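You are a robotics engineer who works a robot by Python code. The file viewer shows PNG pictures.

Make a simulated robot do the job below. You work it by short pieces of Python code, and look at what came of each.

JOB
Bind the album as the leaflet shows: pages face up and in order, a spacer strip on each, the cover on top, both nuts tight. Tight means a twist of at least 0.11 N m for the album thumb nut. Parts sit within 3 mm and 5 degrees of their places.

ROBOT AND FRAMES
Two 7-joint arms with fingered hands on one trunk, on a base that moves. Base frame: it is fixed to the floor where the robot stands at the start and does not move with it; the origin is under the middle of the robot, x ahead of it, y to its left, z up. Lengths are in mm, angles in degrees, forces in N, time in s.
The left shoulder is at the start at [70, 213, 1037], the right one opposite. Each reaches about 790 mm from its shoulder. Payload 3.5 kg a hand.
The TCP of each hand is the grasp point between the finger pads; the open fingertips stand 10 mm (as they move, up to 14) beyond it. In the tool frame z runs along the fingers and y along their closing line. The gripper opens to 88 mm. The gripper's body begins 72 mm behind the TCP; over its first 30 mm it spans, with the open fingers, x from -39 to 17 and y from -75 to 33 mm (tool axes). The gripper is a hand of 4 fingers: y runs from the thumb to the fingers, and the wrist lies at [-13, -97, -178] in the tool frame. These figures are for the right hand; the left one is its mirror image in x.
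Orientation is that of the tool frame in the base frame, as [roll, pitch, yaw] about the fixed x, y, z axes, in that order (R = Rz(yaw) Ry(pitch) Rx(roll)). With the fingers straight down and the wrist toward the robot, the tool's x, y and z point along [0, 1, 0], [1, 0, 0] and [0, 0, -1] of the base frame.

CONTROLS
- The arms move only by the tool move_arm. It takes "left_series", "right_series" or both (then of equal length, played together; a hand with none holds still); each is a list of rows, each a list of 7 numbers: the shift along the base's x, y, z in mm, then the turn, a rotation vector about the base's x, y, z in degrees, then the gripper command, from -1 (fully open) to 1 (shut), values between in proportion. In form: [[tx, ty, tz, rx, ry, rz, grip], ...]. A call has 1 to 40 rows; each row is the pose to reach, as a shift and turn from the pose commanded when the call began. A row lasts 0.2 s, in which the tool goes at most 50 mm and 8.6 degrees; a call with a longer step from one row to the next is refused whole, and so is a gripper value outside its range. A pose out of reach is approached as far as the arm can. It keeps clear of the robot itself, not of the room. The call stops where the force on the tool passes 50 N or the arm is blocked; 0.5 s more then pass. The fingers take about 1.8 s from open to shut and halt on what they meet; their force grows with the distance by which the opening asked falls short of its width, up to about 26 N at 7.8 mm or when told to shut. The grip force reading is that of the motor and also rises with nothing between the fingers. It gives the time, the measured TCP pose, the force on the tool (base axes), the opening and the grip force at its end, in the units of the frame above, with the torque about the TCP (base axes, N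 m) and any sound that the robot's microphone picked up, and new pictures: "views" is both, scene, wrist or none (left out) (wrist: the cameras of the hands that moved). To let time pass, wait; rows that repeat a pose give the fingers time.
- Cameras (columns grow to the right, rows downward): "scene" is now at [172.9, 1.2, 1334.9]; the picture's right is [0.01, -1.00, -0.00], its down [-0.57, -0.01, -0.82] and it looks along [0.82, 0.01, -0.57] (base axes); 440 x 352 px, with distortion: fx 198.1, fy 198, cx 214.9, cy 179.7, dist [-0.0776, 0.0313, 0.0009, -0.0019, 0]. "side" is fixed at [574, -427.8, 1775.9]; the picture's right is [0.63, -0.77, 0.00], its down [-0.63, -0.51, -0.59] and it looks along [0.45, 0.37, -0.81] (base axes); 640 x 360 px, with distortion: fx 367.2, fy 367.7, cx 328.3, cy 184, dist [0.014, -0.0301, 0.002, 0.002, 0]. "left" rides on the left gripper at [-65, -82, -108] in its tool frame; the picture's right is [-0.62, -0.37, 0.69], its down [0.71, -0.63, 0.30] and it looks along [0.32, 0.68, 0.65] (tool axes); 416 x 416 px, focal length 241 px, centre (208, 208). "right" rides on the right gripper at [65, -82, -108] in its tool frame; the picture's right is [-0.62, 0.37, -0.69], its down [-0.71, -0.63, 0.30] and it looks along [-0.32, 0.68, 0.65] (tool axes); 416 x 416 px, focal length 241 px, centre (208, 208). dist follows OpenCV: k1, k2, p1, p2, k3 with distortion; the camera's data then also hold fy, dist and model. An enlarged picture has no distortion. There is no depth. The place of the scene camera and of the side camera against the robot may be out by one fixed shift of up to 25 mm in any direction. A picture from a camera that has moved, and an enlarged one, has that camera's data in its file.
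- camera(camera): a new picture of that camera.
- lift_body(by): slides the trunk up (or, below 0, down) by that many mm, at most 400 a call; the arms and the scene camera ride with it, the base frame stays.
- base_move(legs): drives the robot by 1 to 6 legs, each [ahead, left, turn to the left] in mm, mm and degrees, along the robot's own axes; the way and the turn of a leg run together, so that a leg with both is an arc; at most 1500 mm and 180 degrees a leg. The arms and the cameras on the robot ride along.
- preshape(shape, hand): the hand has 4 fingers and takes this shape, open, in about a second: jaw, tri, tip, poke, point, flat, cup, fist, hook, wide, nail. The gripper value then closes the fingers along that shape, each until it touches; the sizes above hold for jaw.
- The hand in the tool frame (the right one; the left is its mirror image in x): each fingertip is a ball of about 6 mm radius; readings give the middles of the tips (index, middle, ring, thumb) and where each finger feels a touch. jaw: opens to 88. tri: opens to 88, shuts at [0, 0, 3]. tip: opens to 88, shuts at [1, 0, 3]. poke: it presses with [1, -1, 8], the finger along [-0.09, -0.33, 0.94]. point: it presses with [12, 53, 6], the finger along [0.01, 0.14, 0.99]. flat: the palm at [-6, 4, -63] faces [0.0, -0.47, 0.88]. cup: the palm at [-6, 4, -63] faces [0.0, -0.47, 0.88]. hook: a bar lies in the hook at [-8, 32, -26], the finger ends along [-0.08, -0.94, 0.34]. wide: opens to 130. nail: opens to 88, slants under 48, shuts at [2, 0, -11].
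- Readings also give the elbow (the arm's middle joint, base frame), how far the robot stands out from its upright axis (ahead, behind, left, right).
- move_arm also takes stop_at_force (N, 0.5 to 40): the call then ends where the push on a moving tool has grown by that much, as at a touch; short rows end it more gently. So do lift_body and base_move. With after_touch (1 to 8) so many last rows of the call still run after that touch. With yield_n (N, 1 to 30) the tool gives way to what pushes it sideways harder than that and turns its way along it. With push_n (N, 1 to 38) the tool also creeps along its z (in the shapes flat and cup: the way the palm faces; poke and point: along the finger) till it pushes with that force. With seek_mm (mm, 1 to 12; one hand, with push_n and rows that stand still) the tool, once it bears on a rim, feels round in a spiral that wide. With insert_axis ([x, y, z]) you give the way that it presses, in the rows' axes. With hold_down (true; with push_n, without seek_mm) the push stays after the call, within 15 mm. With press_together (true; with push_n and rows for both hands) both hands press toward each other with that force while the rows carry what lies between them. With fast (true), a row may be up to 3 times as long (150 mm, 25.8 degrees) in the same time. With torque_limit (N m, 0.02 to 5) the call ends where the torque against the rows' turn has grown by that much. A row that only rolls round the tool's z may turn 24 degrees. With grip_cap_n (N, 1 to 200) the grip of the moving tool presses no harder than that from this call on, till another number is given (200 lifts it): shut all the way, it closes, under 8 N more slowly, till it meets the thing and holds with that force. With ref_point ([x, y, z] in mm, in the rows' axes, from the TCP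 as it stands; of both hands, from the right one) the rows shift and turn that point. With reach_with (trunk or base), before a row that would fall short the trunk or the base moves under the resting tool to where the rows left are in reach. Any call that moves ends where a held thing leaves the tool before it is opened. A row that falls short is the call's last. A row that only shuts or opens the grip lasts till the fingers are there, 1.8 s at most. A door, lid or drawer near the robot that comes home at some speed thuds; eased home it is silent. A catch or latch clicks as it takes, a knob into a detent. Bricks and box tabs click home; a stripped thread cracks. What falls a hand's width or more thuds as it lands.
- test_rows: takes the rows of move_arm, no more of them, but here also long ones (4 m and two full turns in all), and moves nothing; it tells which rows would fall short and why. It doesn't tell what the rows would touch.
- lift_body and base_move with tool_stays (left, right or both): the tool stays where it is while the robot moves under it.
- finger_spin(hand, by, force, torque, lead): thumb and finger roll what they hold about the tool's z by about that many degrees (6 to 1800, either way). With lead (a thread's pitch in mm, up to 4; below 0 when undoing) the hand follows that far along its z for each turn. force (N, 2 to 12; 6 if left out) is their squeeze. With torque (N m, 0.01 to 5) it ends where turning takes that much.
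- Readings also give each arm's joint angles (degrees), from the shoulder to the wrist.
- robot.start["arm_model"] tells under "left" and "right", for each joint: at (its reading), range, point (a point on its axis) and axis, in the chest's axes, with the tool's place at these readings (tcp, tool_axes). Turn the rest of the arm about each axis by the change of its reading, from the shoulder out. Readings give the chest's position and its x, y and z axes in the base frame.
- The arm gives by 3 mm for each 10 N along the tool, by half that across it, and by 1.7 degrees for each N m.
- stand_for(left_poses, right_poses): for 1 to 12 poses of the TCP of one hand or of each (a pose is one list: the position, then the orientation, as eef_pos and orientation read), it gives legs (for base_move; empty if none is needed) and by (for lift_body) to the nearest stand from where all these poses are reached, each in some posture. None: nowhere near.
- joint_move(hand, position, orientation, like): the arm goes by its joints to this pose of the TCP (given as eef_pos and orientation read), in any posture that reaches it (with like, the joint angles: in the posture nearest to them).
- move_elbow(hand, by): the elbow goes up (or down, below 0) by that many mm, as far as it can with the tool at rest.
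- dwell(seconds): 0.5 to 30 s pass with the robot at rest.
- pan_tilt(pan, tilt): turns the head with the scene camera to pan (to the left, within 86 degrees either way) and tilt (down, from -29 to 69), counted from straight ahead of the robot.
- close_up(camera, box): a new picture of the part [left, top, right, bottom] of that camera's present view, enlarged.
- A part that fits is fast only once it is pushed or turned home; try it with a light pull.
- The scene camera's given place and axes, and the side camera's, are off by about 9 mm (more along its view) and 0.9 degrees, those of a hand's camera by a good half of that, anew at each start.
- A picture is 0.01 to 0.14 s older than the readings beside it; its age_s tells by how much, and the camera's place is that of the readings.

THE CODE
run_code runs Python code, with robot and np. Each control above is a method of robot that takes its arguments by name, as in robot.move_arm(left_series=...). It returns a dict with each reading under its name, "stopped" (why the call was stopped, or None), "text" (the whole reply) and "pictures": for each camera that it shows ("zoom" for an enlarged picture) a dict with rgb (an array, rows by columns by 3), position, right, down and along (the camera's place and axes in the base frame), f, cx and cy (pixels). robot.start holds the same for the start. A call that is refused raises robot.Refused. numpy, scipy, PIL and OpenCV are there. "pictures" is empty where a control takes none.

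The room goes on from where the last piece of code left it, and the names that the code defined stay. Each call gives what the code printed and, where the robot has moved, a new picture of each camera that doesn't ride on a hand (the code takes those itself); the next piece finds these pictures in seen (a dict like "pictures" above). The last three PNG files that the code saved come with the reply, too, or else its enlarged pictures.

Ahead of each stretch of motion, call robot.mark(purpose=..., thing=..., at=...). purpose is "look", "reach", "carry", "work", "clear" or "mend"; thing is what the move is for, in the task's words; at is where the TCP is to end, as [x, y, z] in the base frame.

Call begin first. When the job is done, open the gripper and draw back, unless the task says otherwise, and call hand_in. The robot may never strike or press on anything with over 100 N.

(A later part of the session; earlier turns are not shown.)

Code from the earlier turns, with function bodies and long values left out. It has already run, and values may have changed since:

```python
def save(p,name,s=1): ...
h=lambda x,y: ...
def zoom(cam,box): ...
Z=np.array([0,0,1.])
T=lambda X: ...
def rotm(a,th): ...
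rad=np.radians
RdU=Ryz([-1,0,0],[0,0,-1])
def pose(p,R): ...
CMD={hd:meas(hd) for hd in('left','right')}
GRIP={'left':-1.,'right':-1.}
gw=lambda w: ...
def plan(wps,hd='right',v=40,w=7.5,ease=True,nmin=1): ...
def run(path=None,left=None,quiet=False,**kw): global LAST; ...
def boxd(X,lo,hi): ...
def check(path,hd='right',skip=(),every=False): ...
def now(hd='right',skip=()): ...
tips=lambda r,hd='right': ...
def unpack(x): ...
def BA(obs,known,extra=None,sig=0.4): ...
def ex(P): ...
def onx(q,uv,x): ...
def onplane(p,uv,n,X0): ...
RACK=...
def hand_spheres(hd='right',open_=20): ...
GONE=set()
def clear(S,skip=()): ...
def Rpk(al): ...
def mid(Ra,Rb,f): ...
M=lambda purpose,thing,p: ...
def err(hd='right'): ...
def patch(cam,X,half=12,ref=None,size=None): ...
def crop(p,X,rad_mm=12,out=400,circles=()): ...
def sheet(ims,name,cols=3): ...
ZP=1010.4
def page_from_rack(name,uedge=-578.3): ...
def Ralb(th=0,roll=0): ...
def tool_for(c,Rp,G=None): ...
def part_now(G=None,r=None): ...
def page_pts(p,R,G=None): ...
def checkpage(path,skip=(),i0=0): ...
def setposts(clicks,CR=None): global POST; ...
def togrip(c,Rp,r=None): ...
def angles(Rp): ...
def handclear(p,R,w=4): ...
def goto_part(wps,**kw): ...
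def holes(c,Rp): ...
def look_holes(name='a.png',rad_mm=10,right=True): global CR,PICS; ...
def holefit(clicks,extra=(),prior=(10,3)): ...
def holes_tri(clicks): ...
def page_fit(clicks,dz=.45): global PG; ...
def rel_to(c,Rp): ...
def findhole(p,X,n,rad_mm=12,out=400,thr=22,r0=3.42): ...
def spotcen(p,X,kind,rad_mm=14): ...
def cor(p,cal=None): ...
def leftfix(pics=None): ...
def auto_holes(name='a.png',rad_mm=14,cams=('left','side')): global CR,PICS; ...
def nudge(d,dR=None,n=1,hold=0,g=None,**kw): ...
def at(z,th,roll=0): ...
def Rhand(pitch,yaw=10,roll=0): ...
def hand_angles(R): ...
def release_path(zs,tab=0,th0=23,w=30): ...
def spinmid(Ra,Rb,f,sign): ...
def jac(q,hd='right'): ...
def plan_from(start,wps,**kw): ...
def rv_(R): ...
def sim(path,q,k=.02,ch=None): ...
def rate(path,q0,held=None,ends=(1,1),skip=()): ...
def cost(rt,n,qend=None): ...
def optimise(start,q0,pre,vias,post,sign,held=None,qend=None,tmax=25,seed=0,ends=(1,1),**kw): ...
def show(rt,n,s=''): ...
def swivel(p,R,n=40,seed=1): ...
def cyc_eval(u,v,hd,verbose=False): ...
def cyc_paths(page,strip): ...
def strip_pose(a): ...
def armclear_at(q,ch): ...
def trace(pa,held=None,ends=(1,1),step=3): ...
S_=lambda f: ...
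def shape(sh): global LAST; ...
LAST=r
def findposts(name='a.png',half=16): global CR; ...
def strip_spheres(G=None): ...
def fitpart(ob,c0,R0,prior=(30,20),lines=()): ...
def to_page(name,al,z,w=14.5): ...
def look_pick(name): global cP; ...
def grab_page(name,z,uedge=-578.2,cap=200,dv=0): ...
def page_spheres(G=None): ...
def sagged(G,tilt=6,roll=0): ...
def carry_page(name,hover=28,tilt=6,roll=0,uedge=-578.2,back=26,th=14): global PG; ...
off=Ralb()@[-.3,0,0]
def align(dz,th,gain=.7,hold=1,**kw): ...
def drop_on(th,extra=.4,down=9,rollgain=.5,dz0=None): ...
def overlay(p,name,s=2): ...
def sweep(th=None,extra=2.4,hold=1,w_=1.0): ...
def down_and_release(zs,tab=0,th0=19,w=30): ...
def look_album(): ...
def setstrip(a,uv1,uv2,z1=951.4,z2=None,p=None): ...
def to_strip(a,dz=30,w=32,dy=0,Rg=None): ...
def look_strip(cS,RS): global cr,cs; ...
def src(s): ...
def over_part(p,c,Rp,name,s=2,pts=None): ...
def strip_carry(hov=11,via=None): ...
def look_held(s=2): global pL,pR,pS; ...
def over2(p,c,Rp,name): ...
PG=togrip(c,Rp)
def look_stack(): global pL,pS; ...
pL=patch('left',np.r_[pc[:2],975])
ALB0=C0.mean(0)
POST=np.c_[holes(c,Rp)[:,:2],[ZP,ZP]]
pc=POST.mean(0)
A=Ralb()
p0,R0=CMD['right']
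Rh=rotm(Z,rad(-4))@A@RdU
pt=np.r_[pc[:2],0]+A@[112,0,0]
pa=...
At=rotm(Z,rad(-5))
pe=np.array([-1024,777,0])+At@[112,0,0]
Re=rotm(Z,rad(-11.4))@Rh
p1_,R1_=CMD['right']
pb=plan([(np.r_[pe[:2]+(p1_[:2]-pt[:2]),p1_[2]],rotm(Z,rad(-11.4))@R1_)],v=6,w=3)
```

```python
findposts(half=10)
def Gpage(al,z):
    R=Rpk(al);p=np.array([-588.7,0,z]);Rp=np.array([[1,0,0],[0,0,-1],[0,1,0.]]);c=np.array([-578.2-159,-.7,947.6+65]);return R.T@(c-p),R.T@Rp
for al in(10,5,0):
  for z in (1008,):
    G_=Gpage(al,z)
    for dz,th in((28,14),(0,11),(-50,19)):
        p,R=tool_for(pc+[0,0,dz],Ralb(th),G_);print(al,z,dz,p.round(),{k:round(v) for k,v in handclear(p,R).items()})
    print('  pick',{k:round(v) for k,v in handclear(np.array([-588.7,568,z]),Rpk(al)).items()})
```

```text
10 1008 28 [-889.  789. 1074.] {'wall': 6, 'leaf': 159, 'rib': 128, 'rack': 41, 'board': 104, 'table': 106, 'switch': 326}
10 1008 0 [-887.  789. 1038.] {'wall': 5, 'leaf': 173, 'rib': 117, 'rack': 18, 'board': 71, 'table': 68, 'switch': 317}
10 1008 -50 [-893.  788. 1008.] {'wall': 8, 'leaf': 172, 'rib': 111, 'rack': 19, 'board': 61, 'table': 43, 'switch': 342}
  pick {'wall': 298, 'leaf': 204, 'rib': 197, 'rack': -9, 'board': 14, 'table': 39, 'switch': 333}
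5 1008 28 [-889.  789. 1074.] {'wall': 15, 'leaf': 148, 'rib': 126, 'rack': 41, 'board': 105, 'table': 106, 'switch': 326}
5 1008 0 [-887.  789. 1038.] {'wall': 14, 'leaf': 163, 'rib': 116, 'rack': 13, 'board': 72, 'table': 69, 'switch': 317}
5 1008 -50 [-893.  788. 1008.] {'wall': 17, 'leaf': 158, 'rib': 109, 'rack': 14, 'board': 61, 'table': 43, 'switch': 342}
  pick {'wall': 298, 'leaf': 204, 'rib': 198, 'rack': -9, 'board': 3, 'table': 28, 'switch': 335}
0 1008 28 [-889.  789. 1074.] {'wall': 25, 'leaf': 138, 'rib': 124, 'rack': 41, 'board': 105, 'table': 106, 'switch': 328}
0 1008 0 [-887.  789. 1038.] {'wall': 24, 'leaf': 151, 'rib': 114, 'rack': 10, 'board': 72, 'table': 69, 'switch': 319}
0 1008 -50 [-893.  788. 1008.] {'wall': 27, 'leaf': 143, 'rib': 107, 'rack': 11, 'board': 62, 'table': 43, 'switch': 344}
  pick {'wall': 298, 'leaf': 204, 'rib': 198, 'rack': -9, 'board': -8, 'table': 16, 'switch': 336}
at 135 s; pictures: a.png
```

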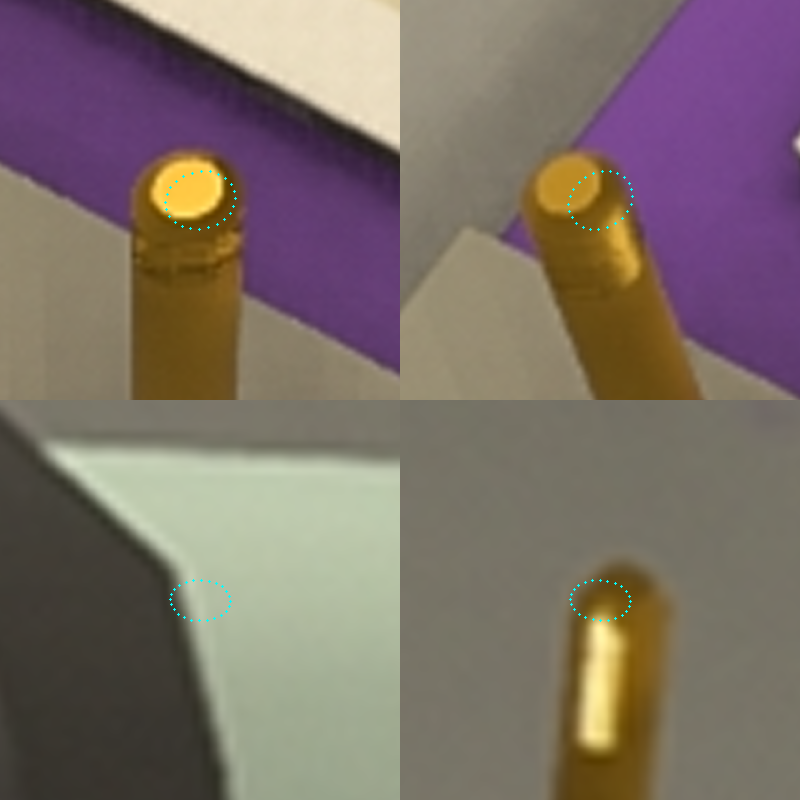

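```python
setposts([(188,187),(167,183)]);pc=POST.mean(0);A=Ralb()
p0,R0=CMD['right'];IX=np.array([7.5,13,3.]);g=gw(14.5)
def idx(P,R): return (np.array(P)-R@IX,R,g)
for yaw,lean in((-5,15),(-5,22),(-20,15),(-20,22),(-35,15)):
    Rh=rotm([1,0,0],rad(lean))@rotm(Z,rad(yaw))@RdU
    a0=np.r_[pc[:2],950.5]+A@[132,65+10,0];a1=np.array([-1031,777,950.5])+rotm(Z,rad(-5))@[132,65+6,0]
    pa=plan([(p0+[0,4,14],mid(R0,Rh,.1),gw(40)),idx(a0+[0,-25,34],mid(R0,Rh,.8)),idx(a0+[0,0,17],Rh),idx(a0,Rh)],v=30,w=6)
    pb=plan_from(pa[-1][:2],[idx(a1,Rh)],v=7)
    show(rate(pa+pb,LAST['right_joint angles'],None,(0,0)),len(pa+pb),f'{yaw} {lean}')
print(a0,a1)
```

```text
[[-1028.34   738.66  1010.4 ]
 [-1037.61   818.7   1010.4 ]] 80.58186865798412
-5 15 14 rows; margin 27.0 err 0 step 8 {'wall': 9, 'leaf': 55, 'rib': 50, 'rack': 21, 'board': 76, 'table': 6, 'switch': 306} end q [104.   8.  34.  74.  -3. -16. -91.]
-5 22 14 rows; margin 28.0 err 0 step 6 {'wall': 11, 'leaf': 54, 'rib': 49, 'rack': 14, 'board': 65, 'table': 6, 'switch': 306} end q [106.   9.  33.  80.  -5.  -6. -95.]
-20 15 14 rows; margin 30.0 err 0 step 6 {'wall': 9, 'leaf': 54, 'rib': 48, 'rack': 13, 'board': 76, 'table': 3, 'switch': 302} end q [105.  11.  36.  82.   0.  -1. -81.]
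-20 22 14 rows; margin 31.0 err 0 step 5 {'wall': 10, 'leaf': 53, 'rib': 45, 'rack': 10, 'board': 70, 'table': 2, 'switch': 301} end q [105.  12.  35.  87.  -3.   8. -86.]
-35 15 15 rows; margin 31.0 err 0 step 5 {'wall': 8, 'leaf': 53, 'rib': 43, 'rack': 19, 'board': 79, 'table': 0, 'switch': 301} end q [105.  12.  39.  88.   5.  13. -70.]
[-910.48  868.36  950.5 ] [-893.31  836.23  950.5 ]
at 135 s; pictures: none, as the robot has not moved
```

```python
Rh=rotm([1,0,0],rad(17))@rotm(Z,rad(-5))@RdU
a0=np.r_[pc[:2],951]+A@[130,65+11,0];a1=np.r_[a0[0]+14,837,951]
pa=plan([(p0+[0,4,14],mid(R0,Rh,.1),gw(40)),idx(a0+[0,-25,34],mid(R0,Rh,.8)),idx(a0+[0,0,17],Rh),idx(a0,Rh)],v=30,w=6)
M('mend','album',a1);r=run(pa);look_stack();print([T(x) for x in tips(LAST)])
```

```text
t=137.3 stop=None p=[-897.96  873.25  951.8 ] dp=[ 1.01 -1.05 -3.92] dR=[-0.48 -0.46 -0.52] F=[-0.55 -0.19  0.7 ] w=13.8 gf=0.0 q=[100.   4.  37.  63.  -0. -20. -92.] elb=[-657.  623. 1295.] chestz=1265.1
[array([-910.9 ,  868.89,  947.13]), array([-908.93,  881.78,  951.4 ]), array([-890.87,  879.85, 1002.65]), array([-886.36,  873.25,  948.69])]
at 137 s; pictures: scene, side, a.png, b.png
```

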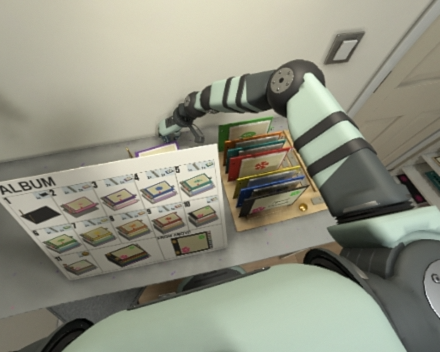

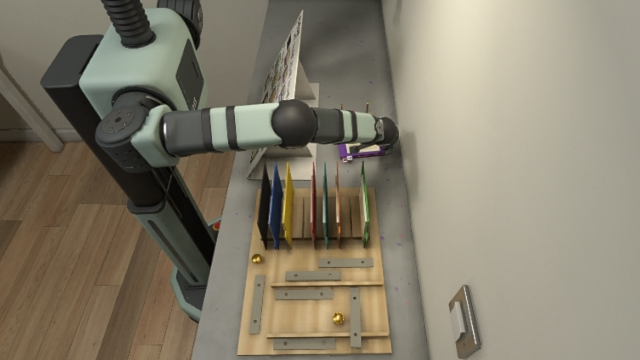

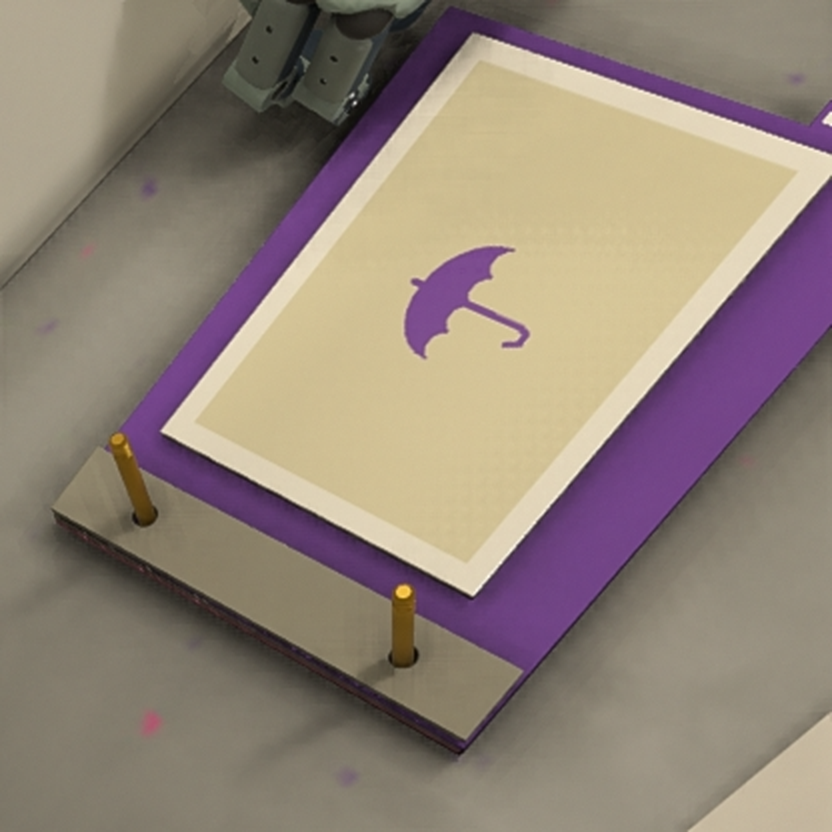

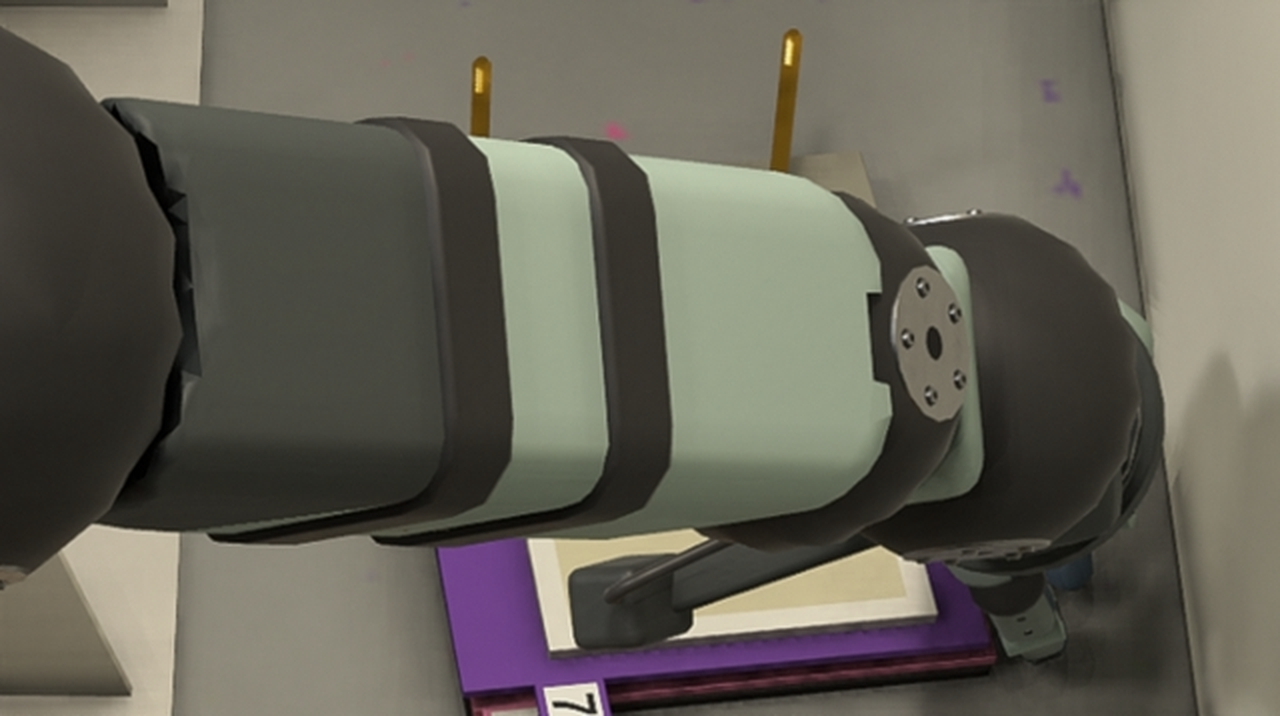

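```python
r=nudge([9,-31,1],n=6);look_stack()
```

```text
t=139.7 stop=None p=[-887.8   840.97  954.2 ] dp=[ 2.18 -2.34 -2.52] dR=[-0.48 -0.46 -0.52] F=[ 0.61 -0.52  0.4 ] w=14.1 gf=0.0 q=[104.   8.  36.  75.  -1. -13. -92.] elb=[-636.  619. 1318.] chestz=1265.1
at 140 s; pictures: scene, side, a.png, b.png
```

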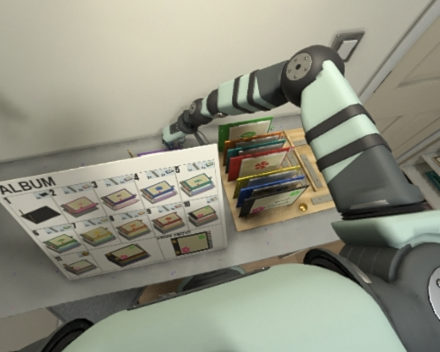

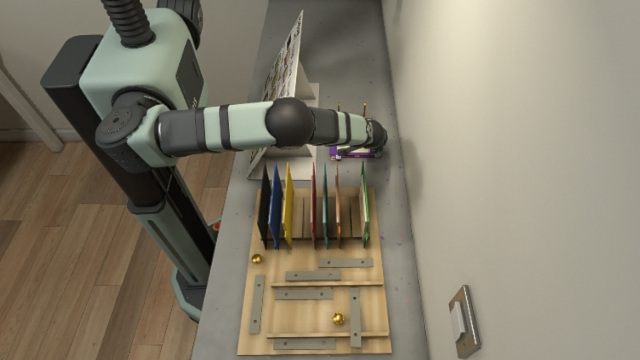

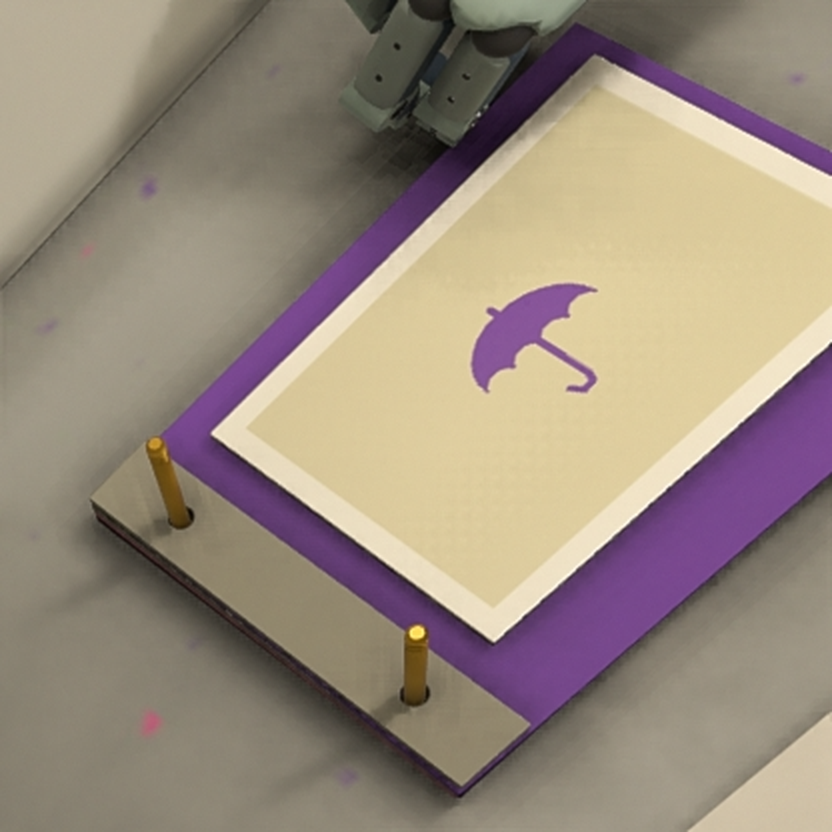

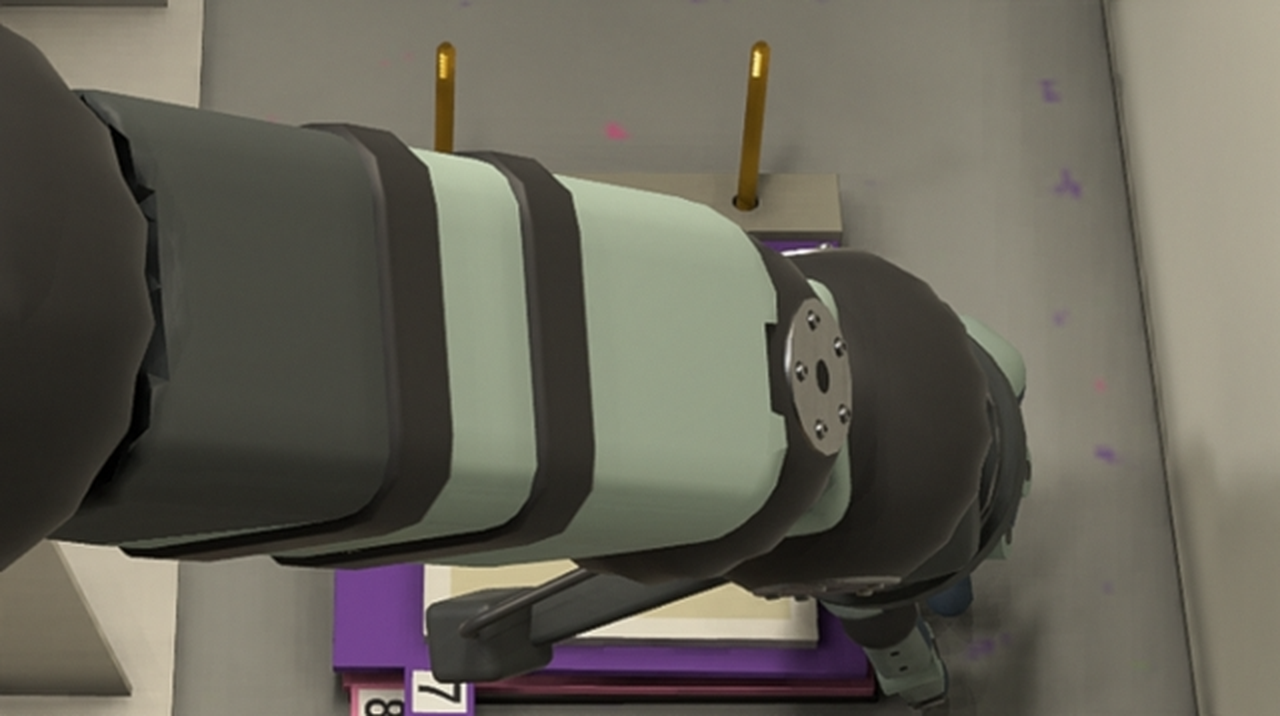

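```python
POST=np.array([onplane(pL,h(417,633),Z,[0,0,ZP]),onplane(pL,h(155,444),Z,[0,0,ZP])]);pc=POST.mean(0)
findposts(half=10)
def albinfo(): A=Ralb();print('yaw',np.degrees(np.arctan2(A[1,0],A[0,0])).round(1),'shift',(pc+A@[74,0,0]-ALB0)[:2],np.linalg.norm((pc+A@[74,0,0]-ALB0)[:2]).round(1),POST)
albinfo()
G_=Gpage(10,1008)
for dz,th in((28,14),(0,11),(-50,19)):
    p,R=tool_for(pc+[0,0,dz],Ralb(th),G_);print(dz,p.round(),{k:round(v) for k,v in handclear(p,R).items()})
p0,R0=CMD['right'];v=RACK['blue']-1.3;Rp_=Rpk(10);z=1008;g=gw(14.5)
pa=plan([(p0+[-3,5,45],R0,g),([-862,815,1105],mid(R0,Rp_,.1),g),([-700,690,1137],mid(R0,Rp_,.45),g),([-555,v+8,1115],mid(R0,Rp_,.85),g),([-524,v,z+55],Rp_,g),([-538,v,z+3],Rp_,g)],v=44,w=8)
trace(pa)
```

```text
yaw -0.5 shift [-43.67  -5.61] 44.0 [[-1034.13   729.64  1010.4 ]
 [-1033.44   810.1   1010.4 ]]
28 [-890.  764. 1074.] {'wall': 40, 'leaf': 122, 'rib': 103, 'rack': 44, 'board': 105, 'table': 106, 'switch': 332}
0 [-888.  764. 1038.] {'wall': 40, 'leaf': 139, 'rib': 90, 'rack': 10, 'board': 73, 'table': 68, 'switch': 324}
-50 [-893.  764. 1008.] {'wall': 40, 'leaf': 134, 'rib': 86, 'rack': 12, 'board': 63, 'table': 43, 'switch': 348}
 21 rows; margin 9.0 err 0 step 23 {'wall': 36, 'leaf': 71, 'rib': 98, 'rack': 15, 'board': 33, 'table': 58, 'switch': 227} end q [138. 134.  42. 101.  59. -46. -73.]
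    [-892.  847.  978.] [106.   8.  36.  75.  -0. -15. -91.]
    [-867.  820. 1100.] [123.  19.  40.  89.   3. -22. -80.]
    [-792.  759. 1128.] [130.  42.  38. 106.   2. -23. -71.]
    [-698.  689. 1137.] [145.  72.  26. 119.  11. -30. -68.]
    [-623.  623. 1132.] [155. 113.  40. 121.  55. -36. -72.]
    [-561.  577. 1117.] [142. 128.  58. 116.  66. -44. -68.]
    [-525.  567. 1055.] [137. 134.  51. 105.  64. -46. -67.]
  test: every row is in reach
at 140 s; pictures: scene, side, a.png
```

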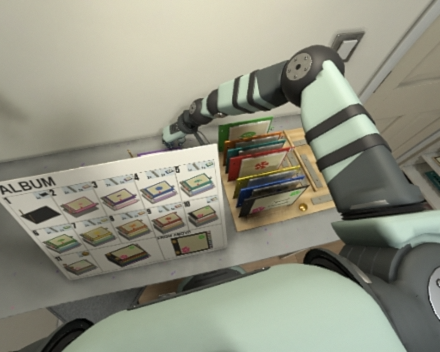

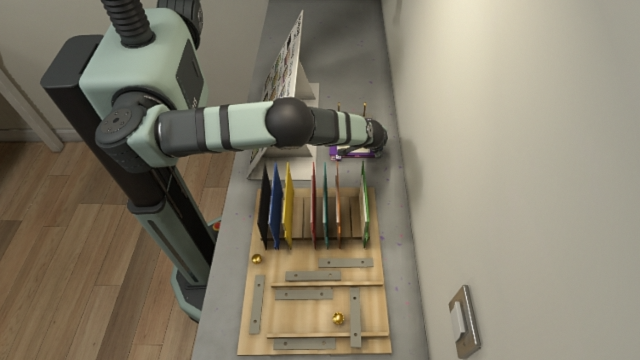

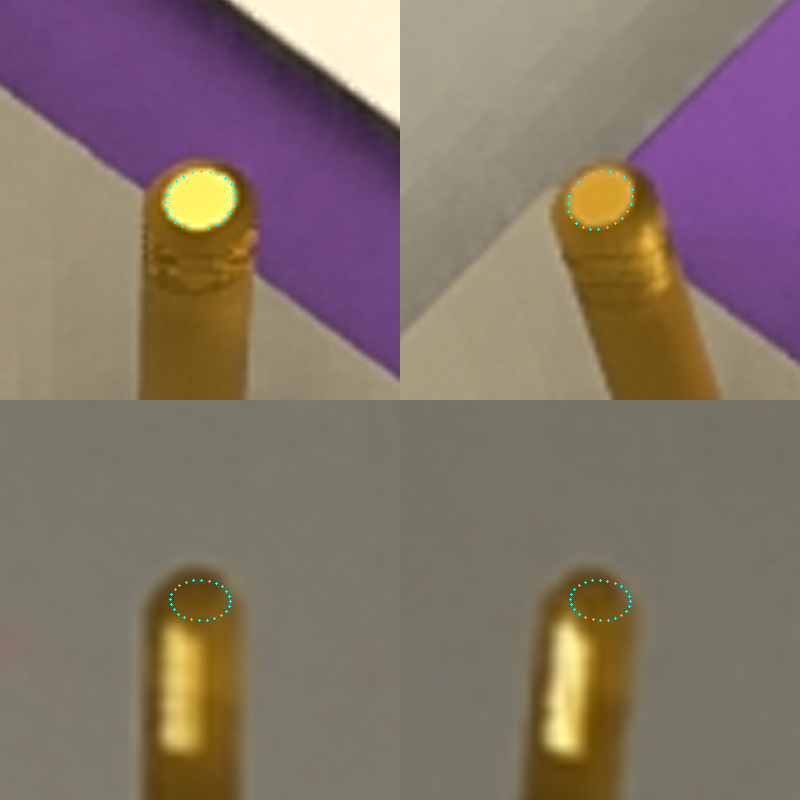

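```python
M('reach','blue page 6',[-588,RACK['blue'],z]);r=run(pa);now();look_pick('blue');save(zoom('right',[60,140,290,370]),'a.png',2)
print([T(x) for x in tips(LAST)])
```

```text
t=145.0 stop=None p=[-535.33  566.46 1009.1 ] dp=[ 2.67 -0.34 -1.9 ] dR=[-0.38  0.61  0.37] F=[-0.41  0.6  -0.3 ] w=14.1 gf=0.1 q=[137. 133.  40. 100.  58. -47. -73.] elb=[-420.  224. 1114.] chestz=1267.3
  clear hand {'wall': 298, 'leaf': 255, 'rib': 250, 'rack': 17, 'board': 15, 'table': 40, 'switch': 315} arm {'wall': 385, 'leaf': 247, 'rib': 243, 'rack': 170, 'board': 27, 'table': 46, 'switch': 384}
[array([-539.44,  578.98, 1016.26]), array([-537.03,  578.7 , 1001.66]), array([-486.16,  560.3 ,  995.88]), array([-537.39,  551.94, 1008.13])]
at 145 s; pictures: scene, side, b.png, a.png
```

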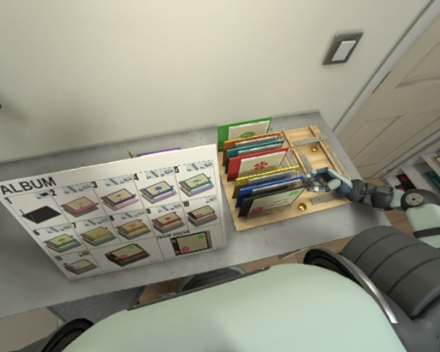

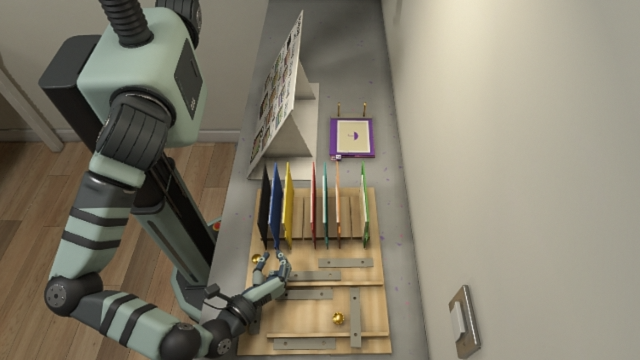

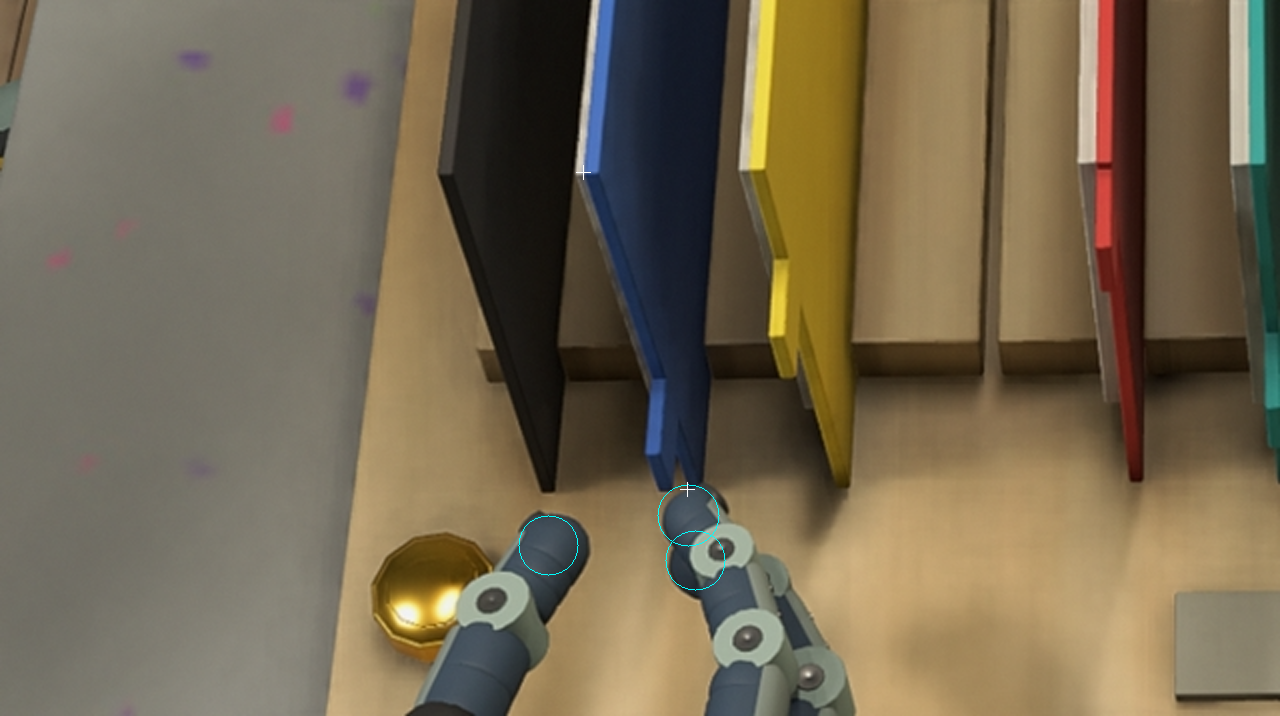

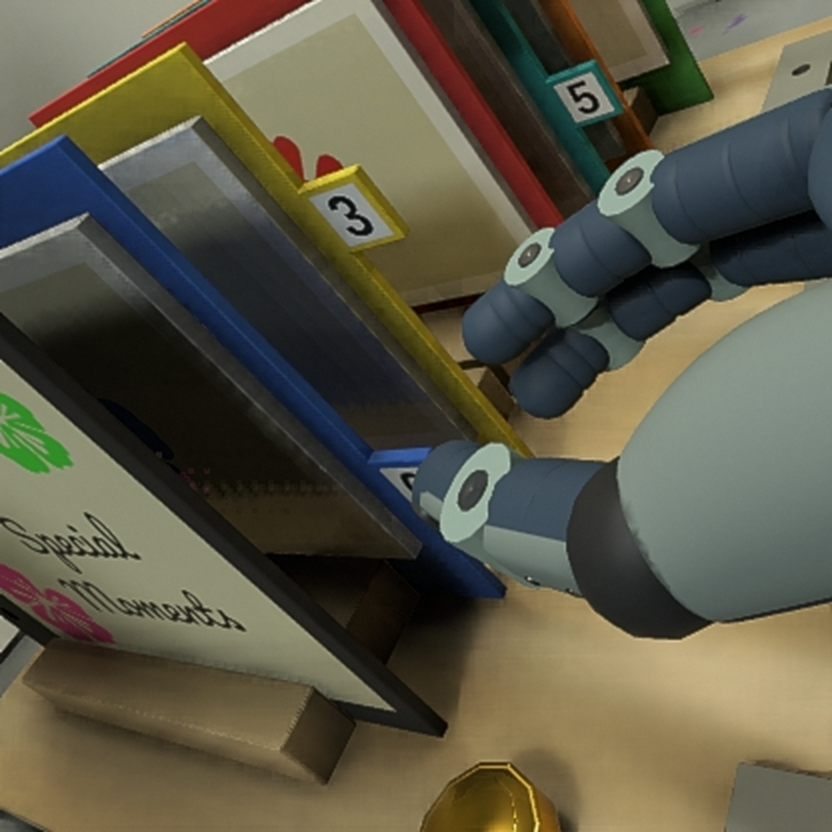

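```python
r=grab_page('blue',1008,cap=20);look_pick('blue');save(zoom('right',[60,140,290,370]),'a.png',2)
pa=carry_page('blue',hover=22,tilt=0)
```

```text
t=146.7 stop=None p=[-588.68  568.08 1007.3 ] dp=[ 2.69 -0.06 -2.6 ] dR=[-0.38  0.61  0.17] F=[ 3.95 -1.37  0.9 ] w=13.5 gf=0.1 q=[135. 137.  36. 111.  49. -40. -67.] elb=[-436.  207. 1107.] chestz=1269.3
   right_touch [None, [-5.9, 31.4, -5.3], None, None]
t=147.8 stop=None p=[-590.4   567.44 1006.4 ] dp=[ 0.97 -0.7  -3.5 ] dR=[-0.41  0.51  0.47] F=[-1.1  -0.38 -0.1 ] w=2.2 gf=19.8 q=[135. 137.  36. 111.  49. -39. -67.] elb=[-433.  208. 1108.] chestz=1268.9
   left_mean force [-0.21, 0.04, 0.12]
   right_mean force [-0.95, -0.3, 0.07]
   right_touch [[6.9, 2.8, 2.8], [-4.5, 2.5, 3.6], None, [-0.3, -4.6, 1.5]]
[[6.8, 6.8, 3.4], [-4.6, 5.0, 2.2], [-20.6, -6.3, -47.6], [-0.7, -7.8, 2.2]]
 25 rows; margin 11.0 err 0 step 9 {'wall': 40, 'leaf': 47, 'rib': 26, 'rack': 23, 'board': 100, 'table': 88, 'switch': 176} end q [102.  27.  68.  85.  39. -35.  66.]
  test: every row is in reach
at 148 s; pictures: scene, side, b.png, a.png
```

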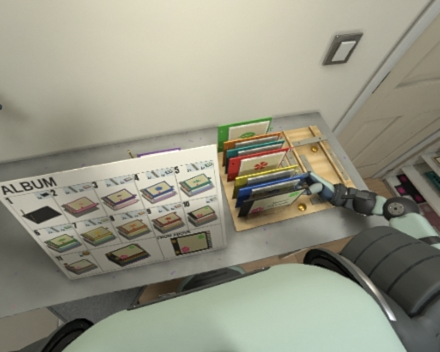

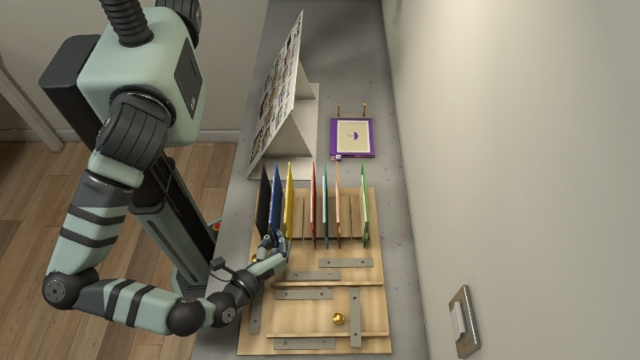

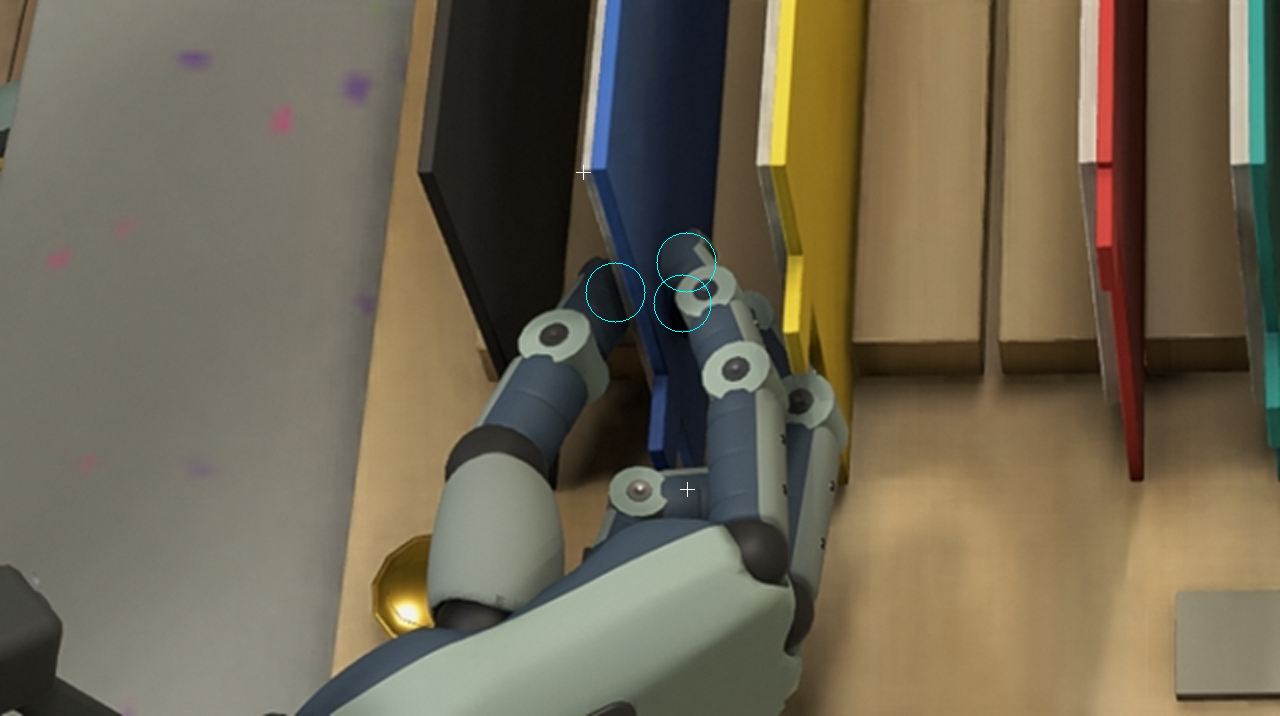

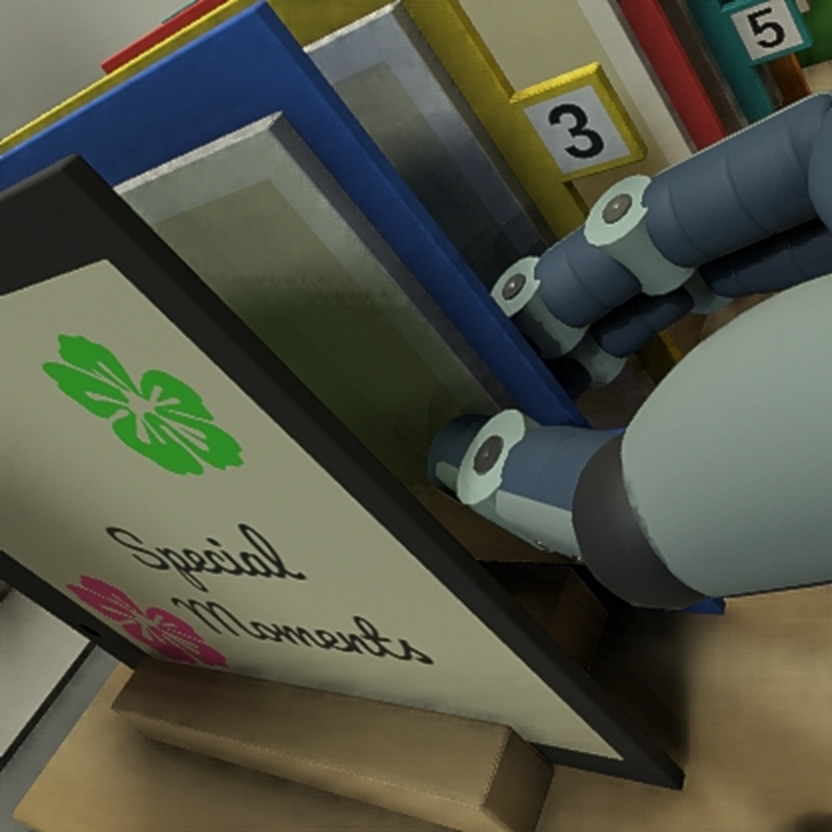

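```python
def carry_page(name,hover=22,tilt=0,roll=0,uedge=-578.2,back=26,th=12,up=34):
    global PG
    G0=page_from_rack(name,uedge);GONE.add(name);PG=sagged(G0,tilt,roll);p0,R0=CMD['right'];zt=1077+(p0[2]-947)+up
    h1=tool_for(pc+[150,-8,122],Ralb(10));end=tool_for(pc+[0,0,hover],Ralb(th))
    pa=plan([(p0+[5,0,2],R0),(p0+[back*.7,0,6],R0),(p0+[back,0,32],R0)],v=15,ease=False)
    pb=plan_from(pa[-1][:2],[(np.r_[p0[:2]+[back,0],zt-35],R0),(np.r_[p0[0]+back-6,p0[1]+.06*(h1[0][1]-p0[1]),zt],R0),([-625,p0[1]+.6*(h1[0][1]-p0[1]),max(zt+4,1160)],mid(R0,h1[1],.55)),h1,tool_for(pc+[50,0,70],Ralb(th-1)),end],v=42,w=7.8)
    n=len(pa)+next(i for i,x in enumerate(pb) if x[0][2]>zt-8)
    trace(pa+pb,page_spheres(),ends=(n,0),step=0);return pa+pb
pa=carry_page('blue')
M('carry','blue page 6',tool_for(np.r_[pc[:2],960],Ralb(19))[0]);r=run(pa);now()
cl=auto_holes(rad_mm=20);look_stack2=None
save(zoom('left',[290,70,416,200]),'b.png',2)
```

```text
25 rows; margin 11.0 err 0 step 9 {'wall': 40, 'leaf': 47, 'rib': 26, 'rack': 18, 'board': 94, 'table': 88, 'switch': 177} end q [ 99.  29.  69.  85.  38. -35.  65.]
  test: every row is in reach
t=153.3 stop=None p=[-891.73  761.16 1059.1 ] dp=[-1.62 -1.27 -3.14] dR=[ 0.01  0.52 -0.55] F=[ 0.23 -0.19 -1.6 ] w=0.2 gf=19.6 q=[102.  29.  64.  88.  32. -34.  69.] elb=[-542.  599. 1313.] chestz=1268.2
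   right_touch [[8.1, 2.9, 3.2], [-5.7, 1.9, 3.3], None, [0.7, -5.0, 2.6]]
  clear hand {'wall': 46, 'leaf': 123, 'rib': 91, 'rack': 30, 'board': 92, 'table': 90, 'switch': 328} arm {'wall': 92, 'leaf': 111, 'rib': 132, 'rack': 70, 'board': 183, 'table': 208, 'switch': 260}
 scores [17.7, 15.4, 5.2, 5.4]
at 153 s; pictures: scene, side, a.png, b.png
```

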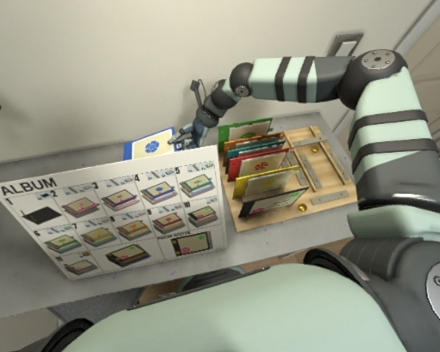

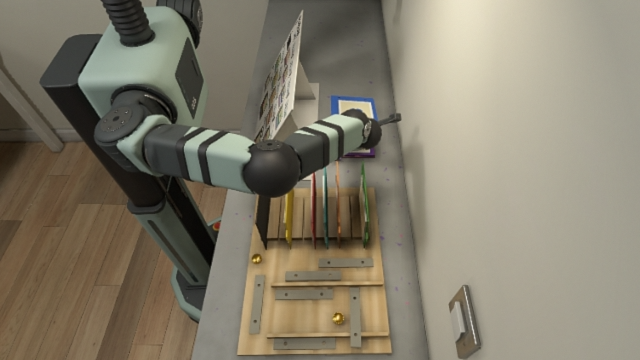

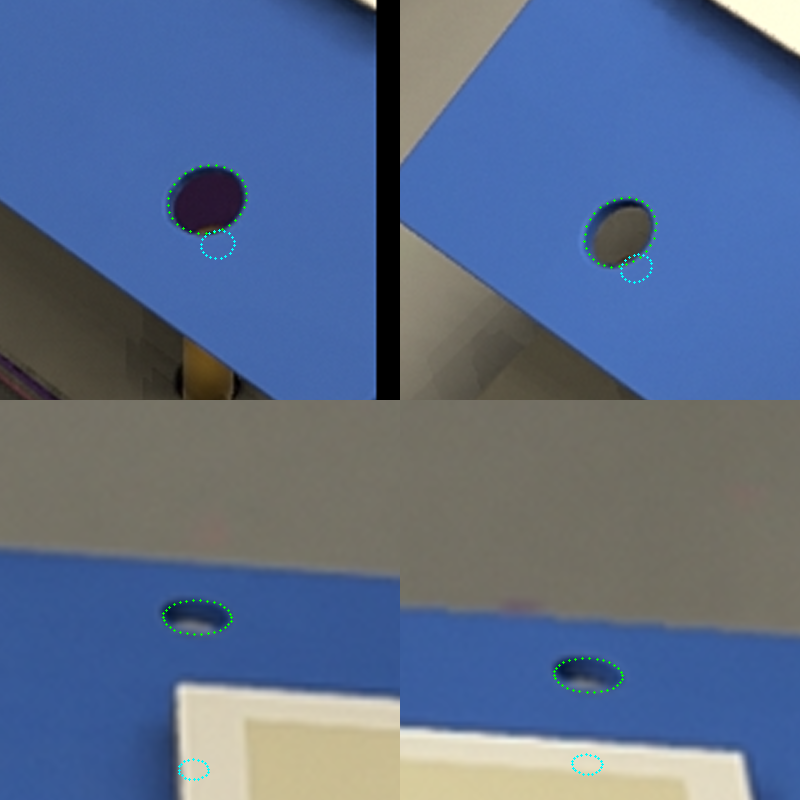

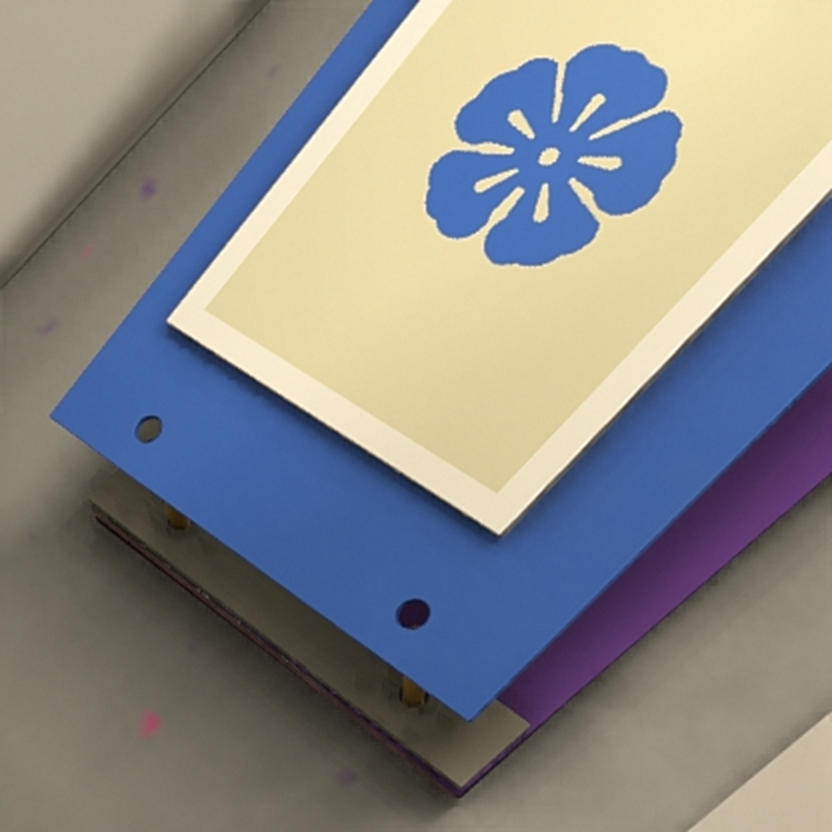

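```python
c,Rp=page_fit(cl);print(c-pc)
```

```text
d=80.2 roll -5.5 tilt 12.9 yaw 0.7 holes-posts [[-1.3, 0.3, 18.3], [-0.6, -0.3, 10.8]] moved in grip [ 0.9 -0.1 -5.6] tcp in page [147.   -9.4   0.5]
[-0.94  0.03 14.53]
at 153 s; pictures: none, as the robot has not moved
```

```python
w=rel_to(pc+off+[0,0,6],Ralb(11.5,-1));g=GRIP['right']
pa=plan([w,(w[0]-[0,0,11],w[1])],v=4,w=2,ease=False);print(len(pa));r=run(pa)
cl=auto_holes(rad_mm=14)
```

```text
6
t=155.7 stop=None p=[-887.8   759.15 1035.5 ] dp=[ 0.85 -1.41 -2.98] dR=[-0.23  0.48 -0.34] F=[-0.05 -0.22 -0.9 ] w=1.5 gf=19.9 q=[ 99.  31.  63.  90.  28. -29.  65.] elb=[-532.  599. 1296.] chestz=1268.2
   right_touch [[7.0, 4.3, 3.2], [-9.2, 2.8, 4.3], None, [-0.6, -3.7, 2.6]]
 scores [11.7, 3.3, 2.5, 2.3]
at 156 s; pictures: scene, side, a.png
```

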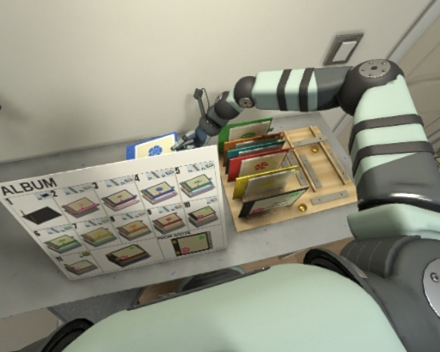

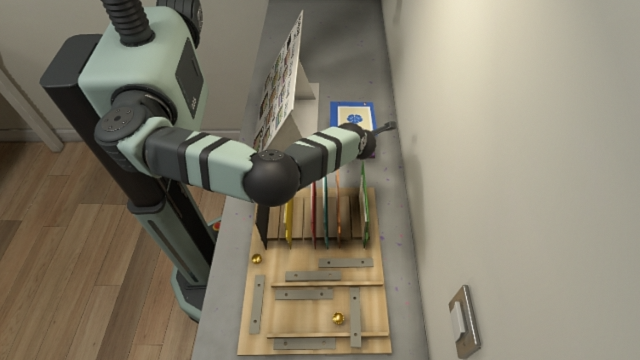

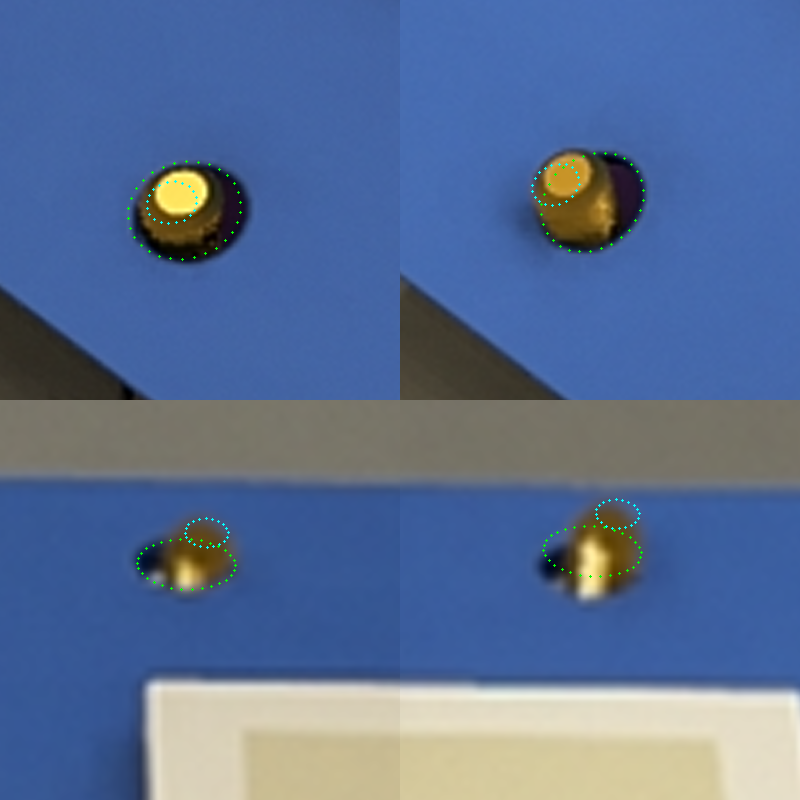

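```python
p1,p2=down_and_release(954.3,tab=14)
```

```text
hand 18.110219708526383 9.139724285212777 2.312903220446491
F0 [142.    -7.94 988.82]
 18 rows; margin 34.0 err 0 step 4 {'wall': 53, 'leaf': 64, 'rib': 75, 'rack': 11, 'board': 43, 'table': 24, 'switch': 259} end q [113.  12.  53.  87.  50. -28.  72.]
  test: every row is in reach
[11, 14, 18, 19, 17, 15, 15, 19, 27, 35, 42, 37, 30, 24, 29, 31, 32, 32]
at 156 s; pictures: scene, side
```

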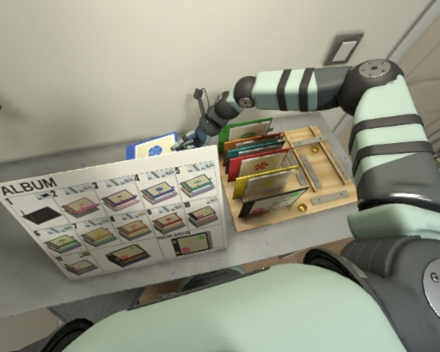

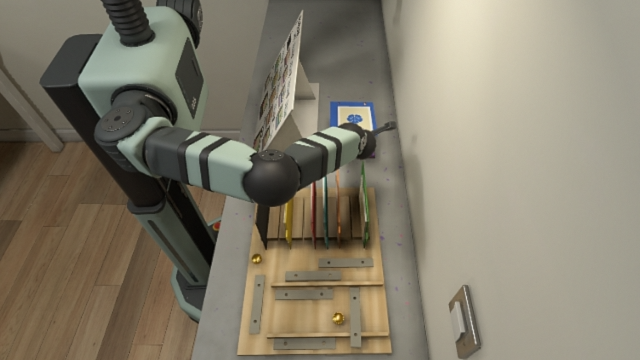

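```python
r=run(p1,grip_cap_n=200);M('clear','blue page 6',p2[-1][0]);r=run(p2);look_stack()
cB=zoom('side',[225,250,405,358]);save(cB,'c.png',2)
```

```text
t=158.5 stop=None p=[-894.55  758.44 1009.5 ] dp=[ 1.65 -2.3  -3.17] dR=[-0.1   0.62 -0.44] F=[-0.23 -0.59 -0.4 ] w=30.0 gf=0.1 q=[100.  25.  60.  89.  31. -26.  66.] elb=[-559.  609. 1305.] chestz=1268.2
t=161.0 stop=None p=[-856.97  757.84 1016.9 ] dp=[ 2.03 -2.02 -2.57] dR=[-0.07  0.49 -0.44] F=[-0.53 -1.25 -0.6 ] w=30.8 gf=0.2 q=[112.  13.  56.  88.  52. -26.  71.] elb=[-614.  608. 1365.] chestz=1267.8
at 161 s; pictures: scene, side, a.png, b.png, c.png
```

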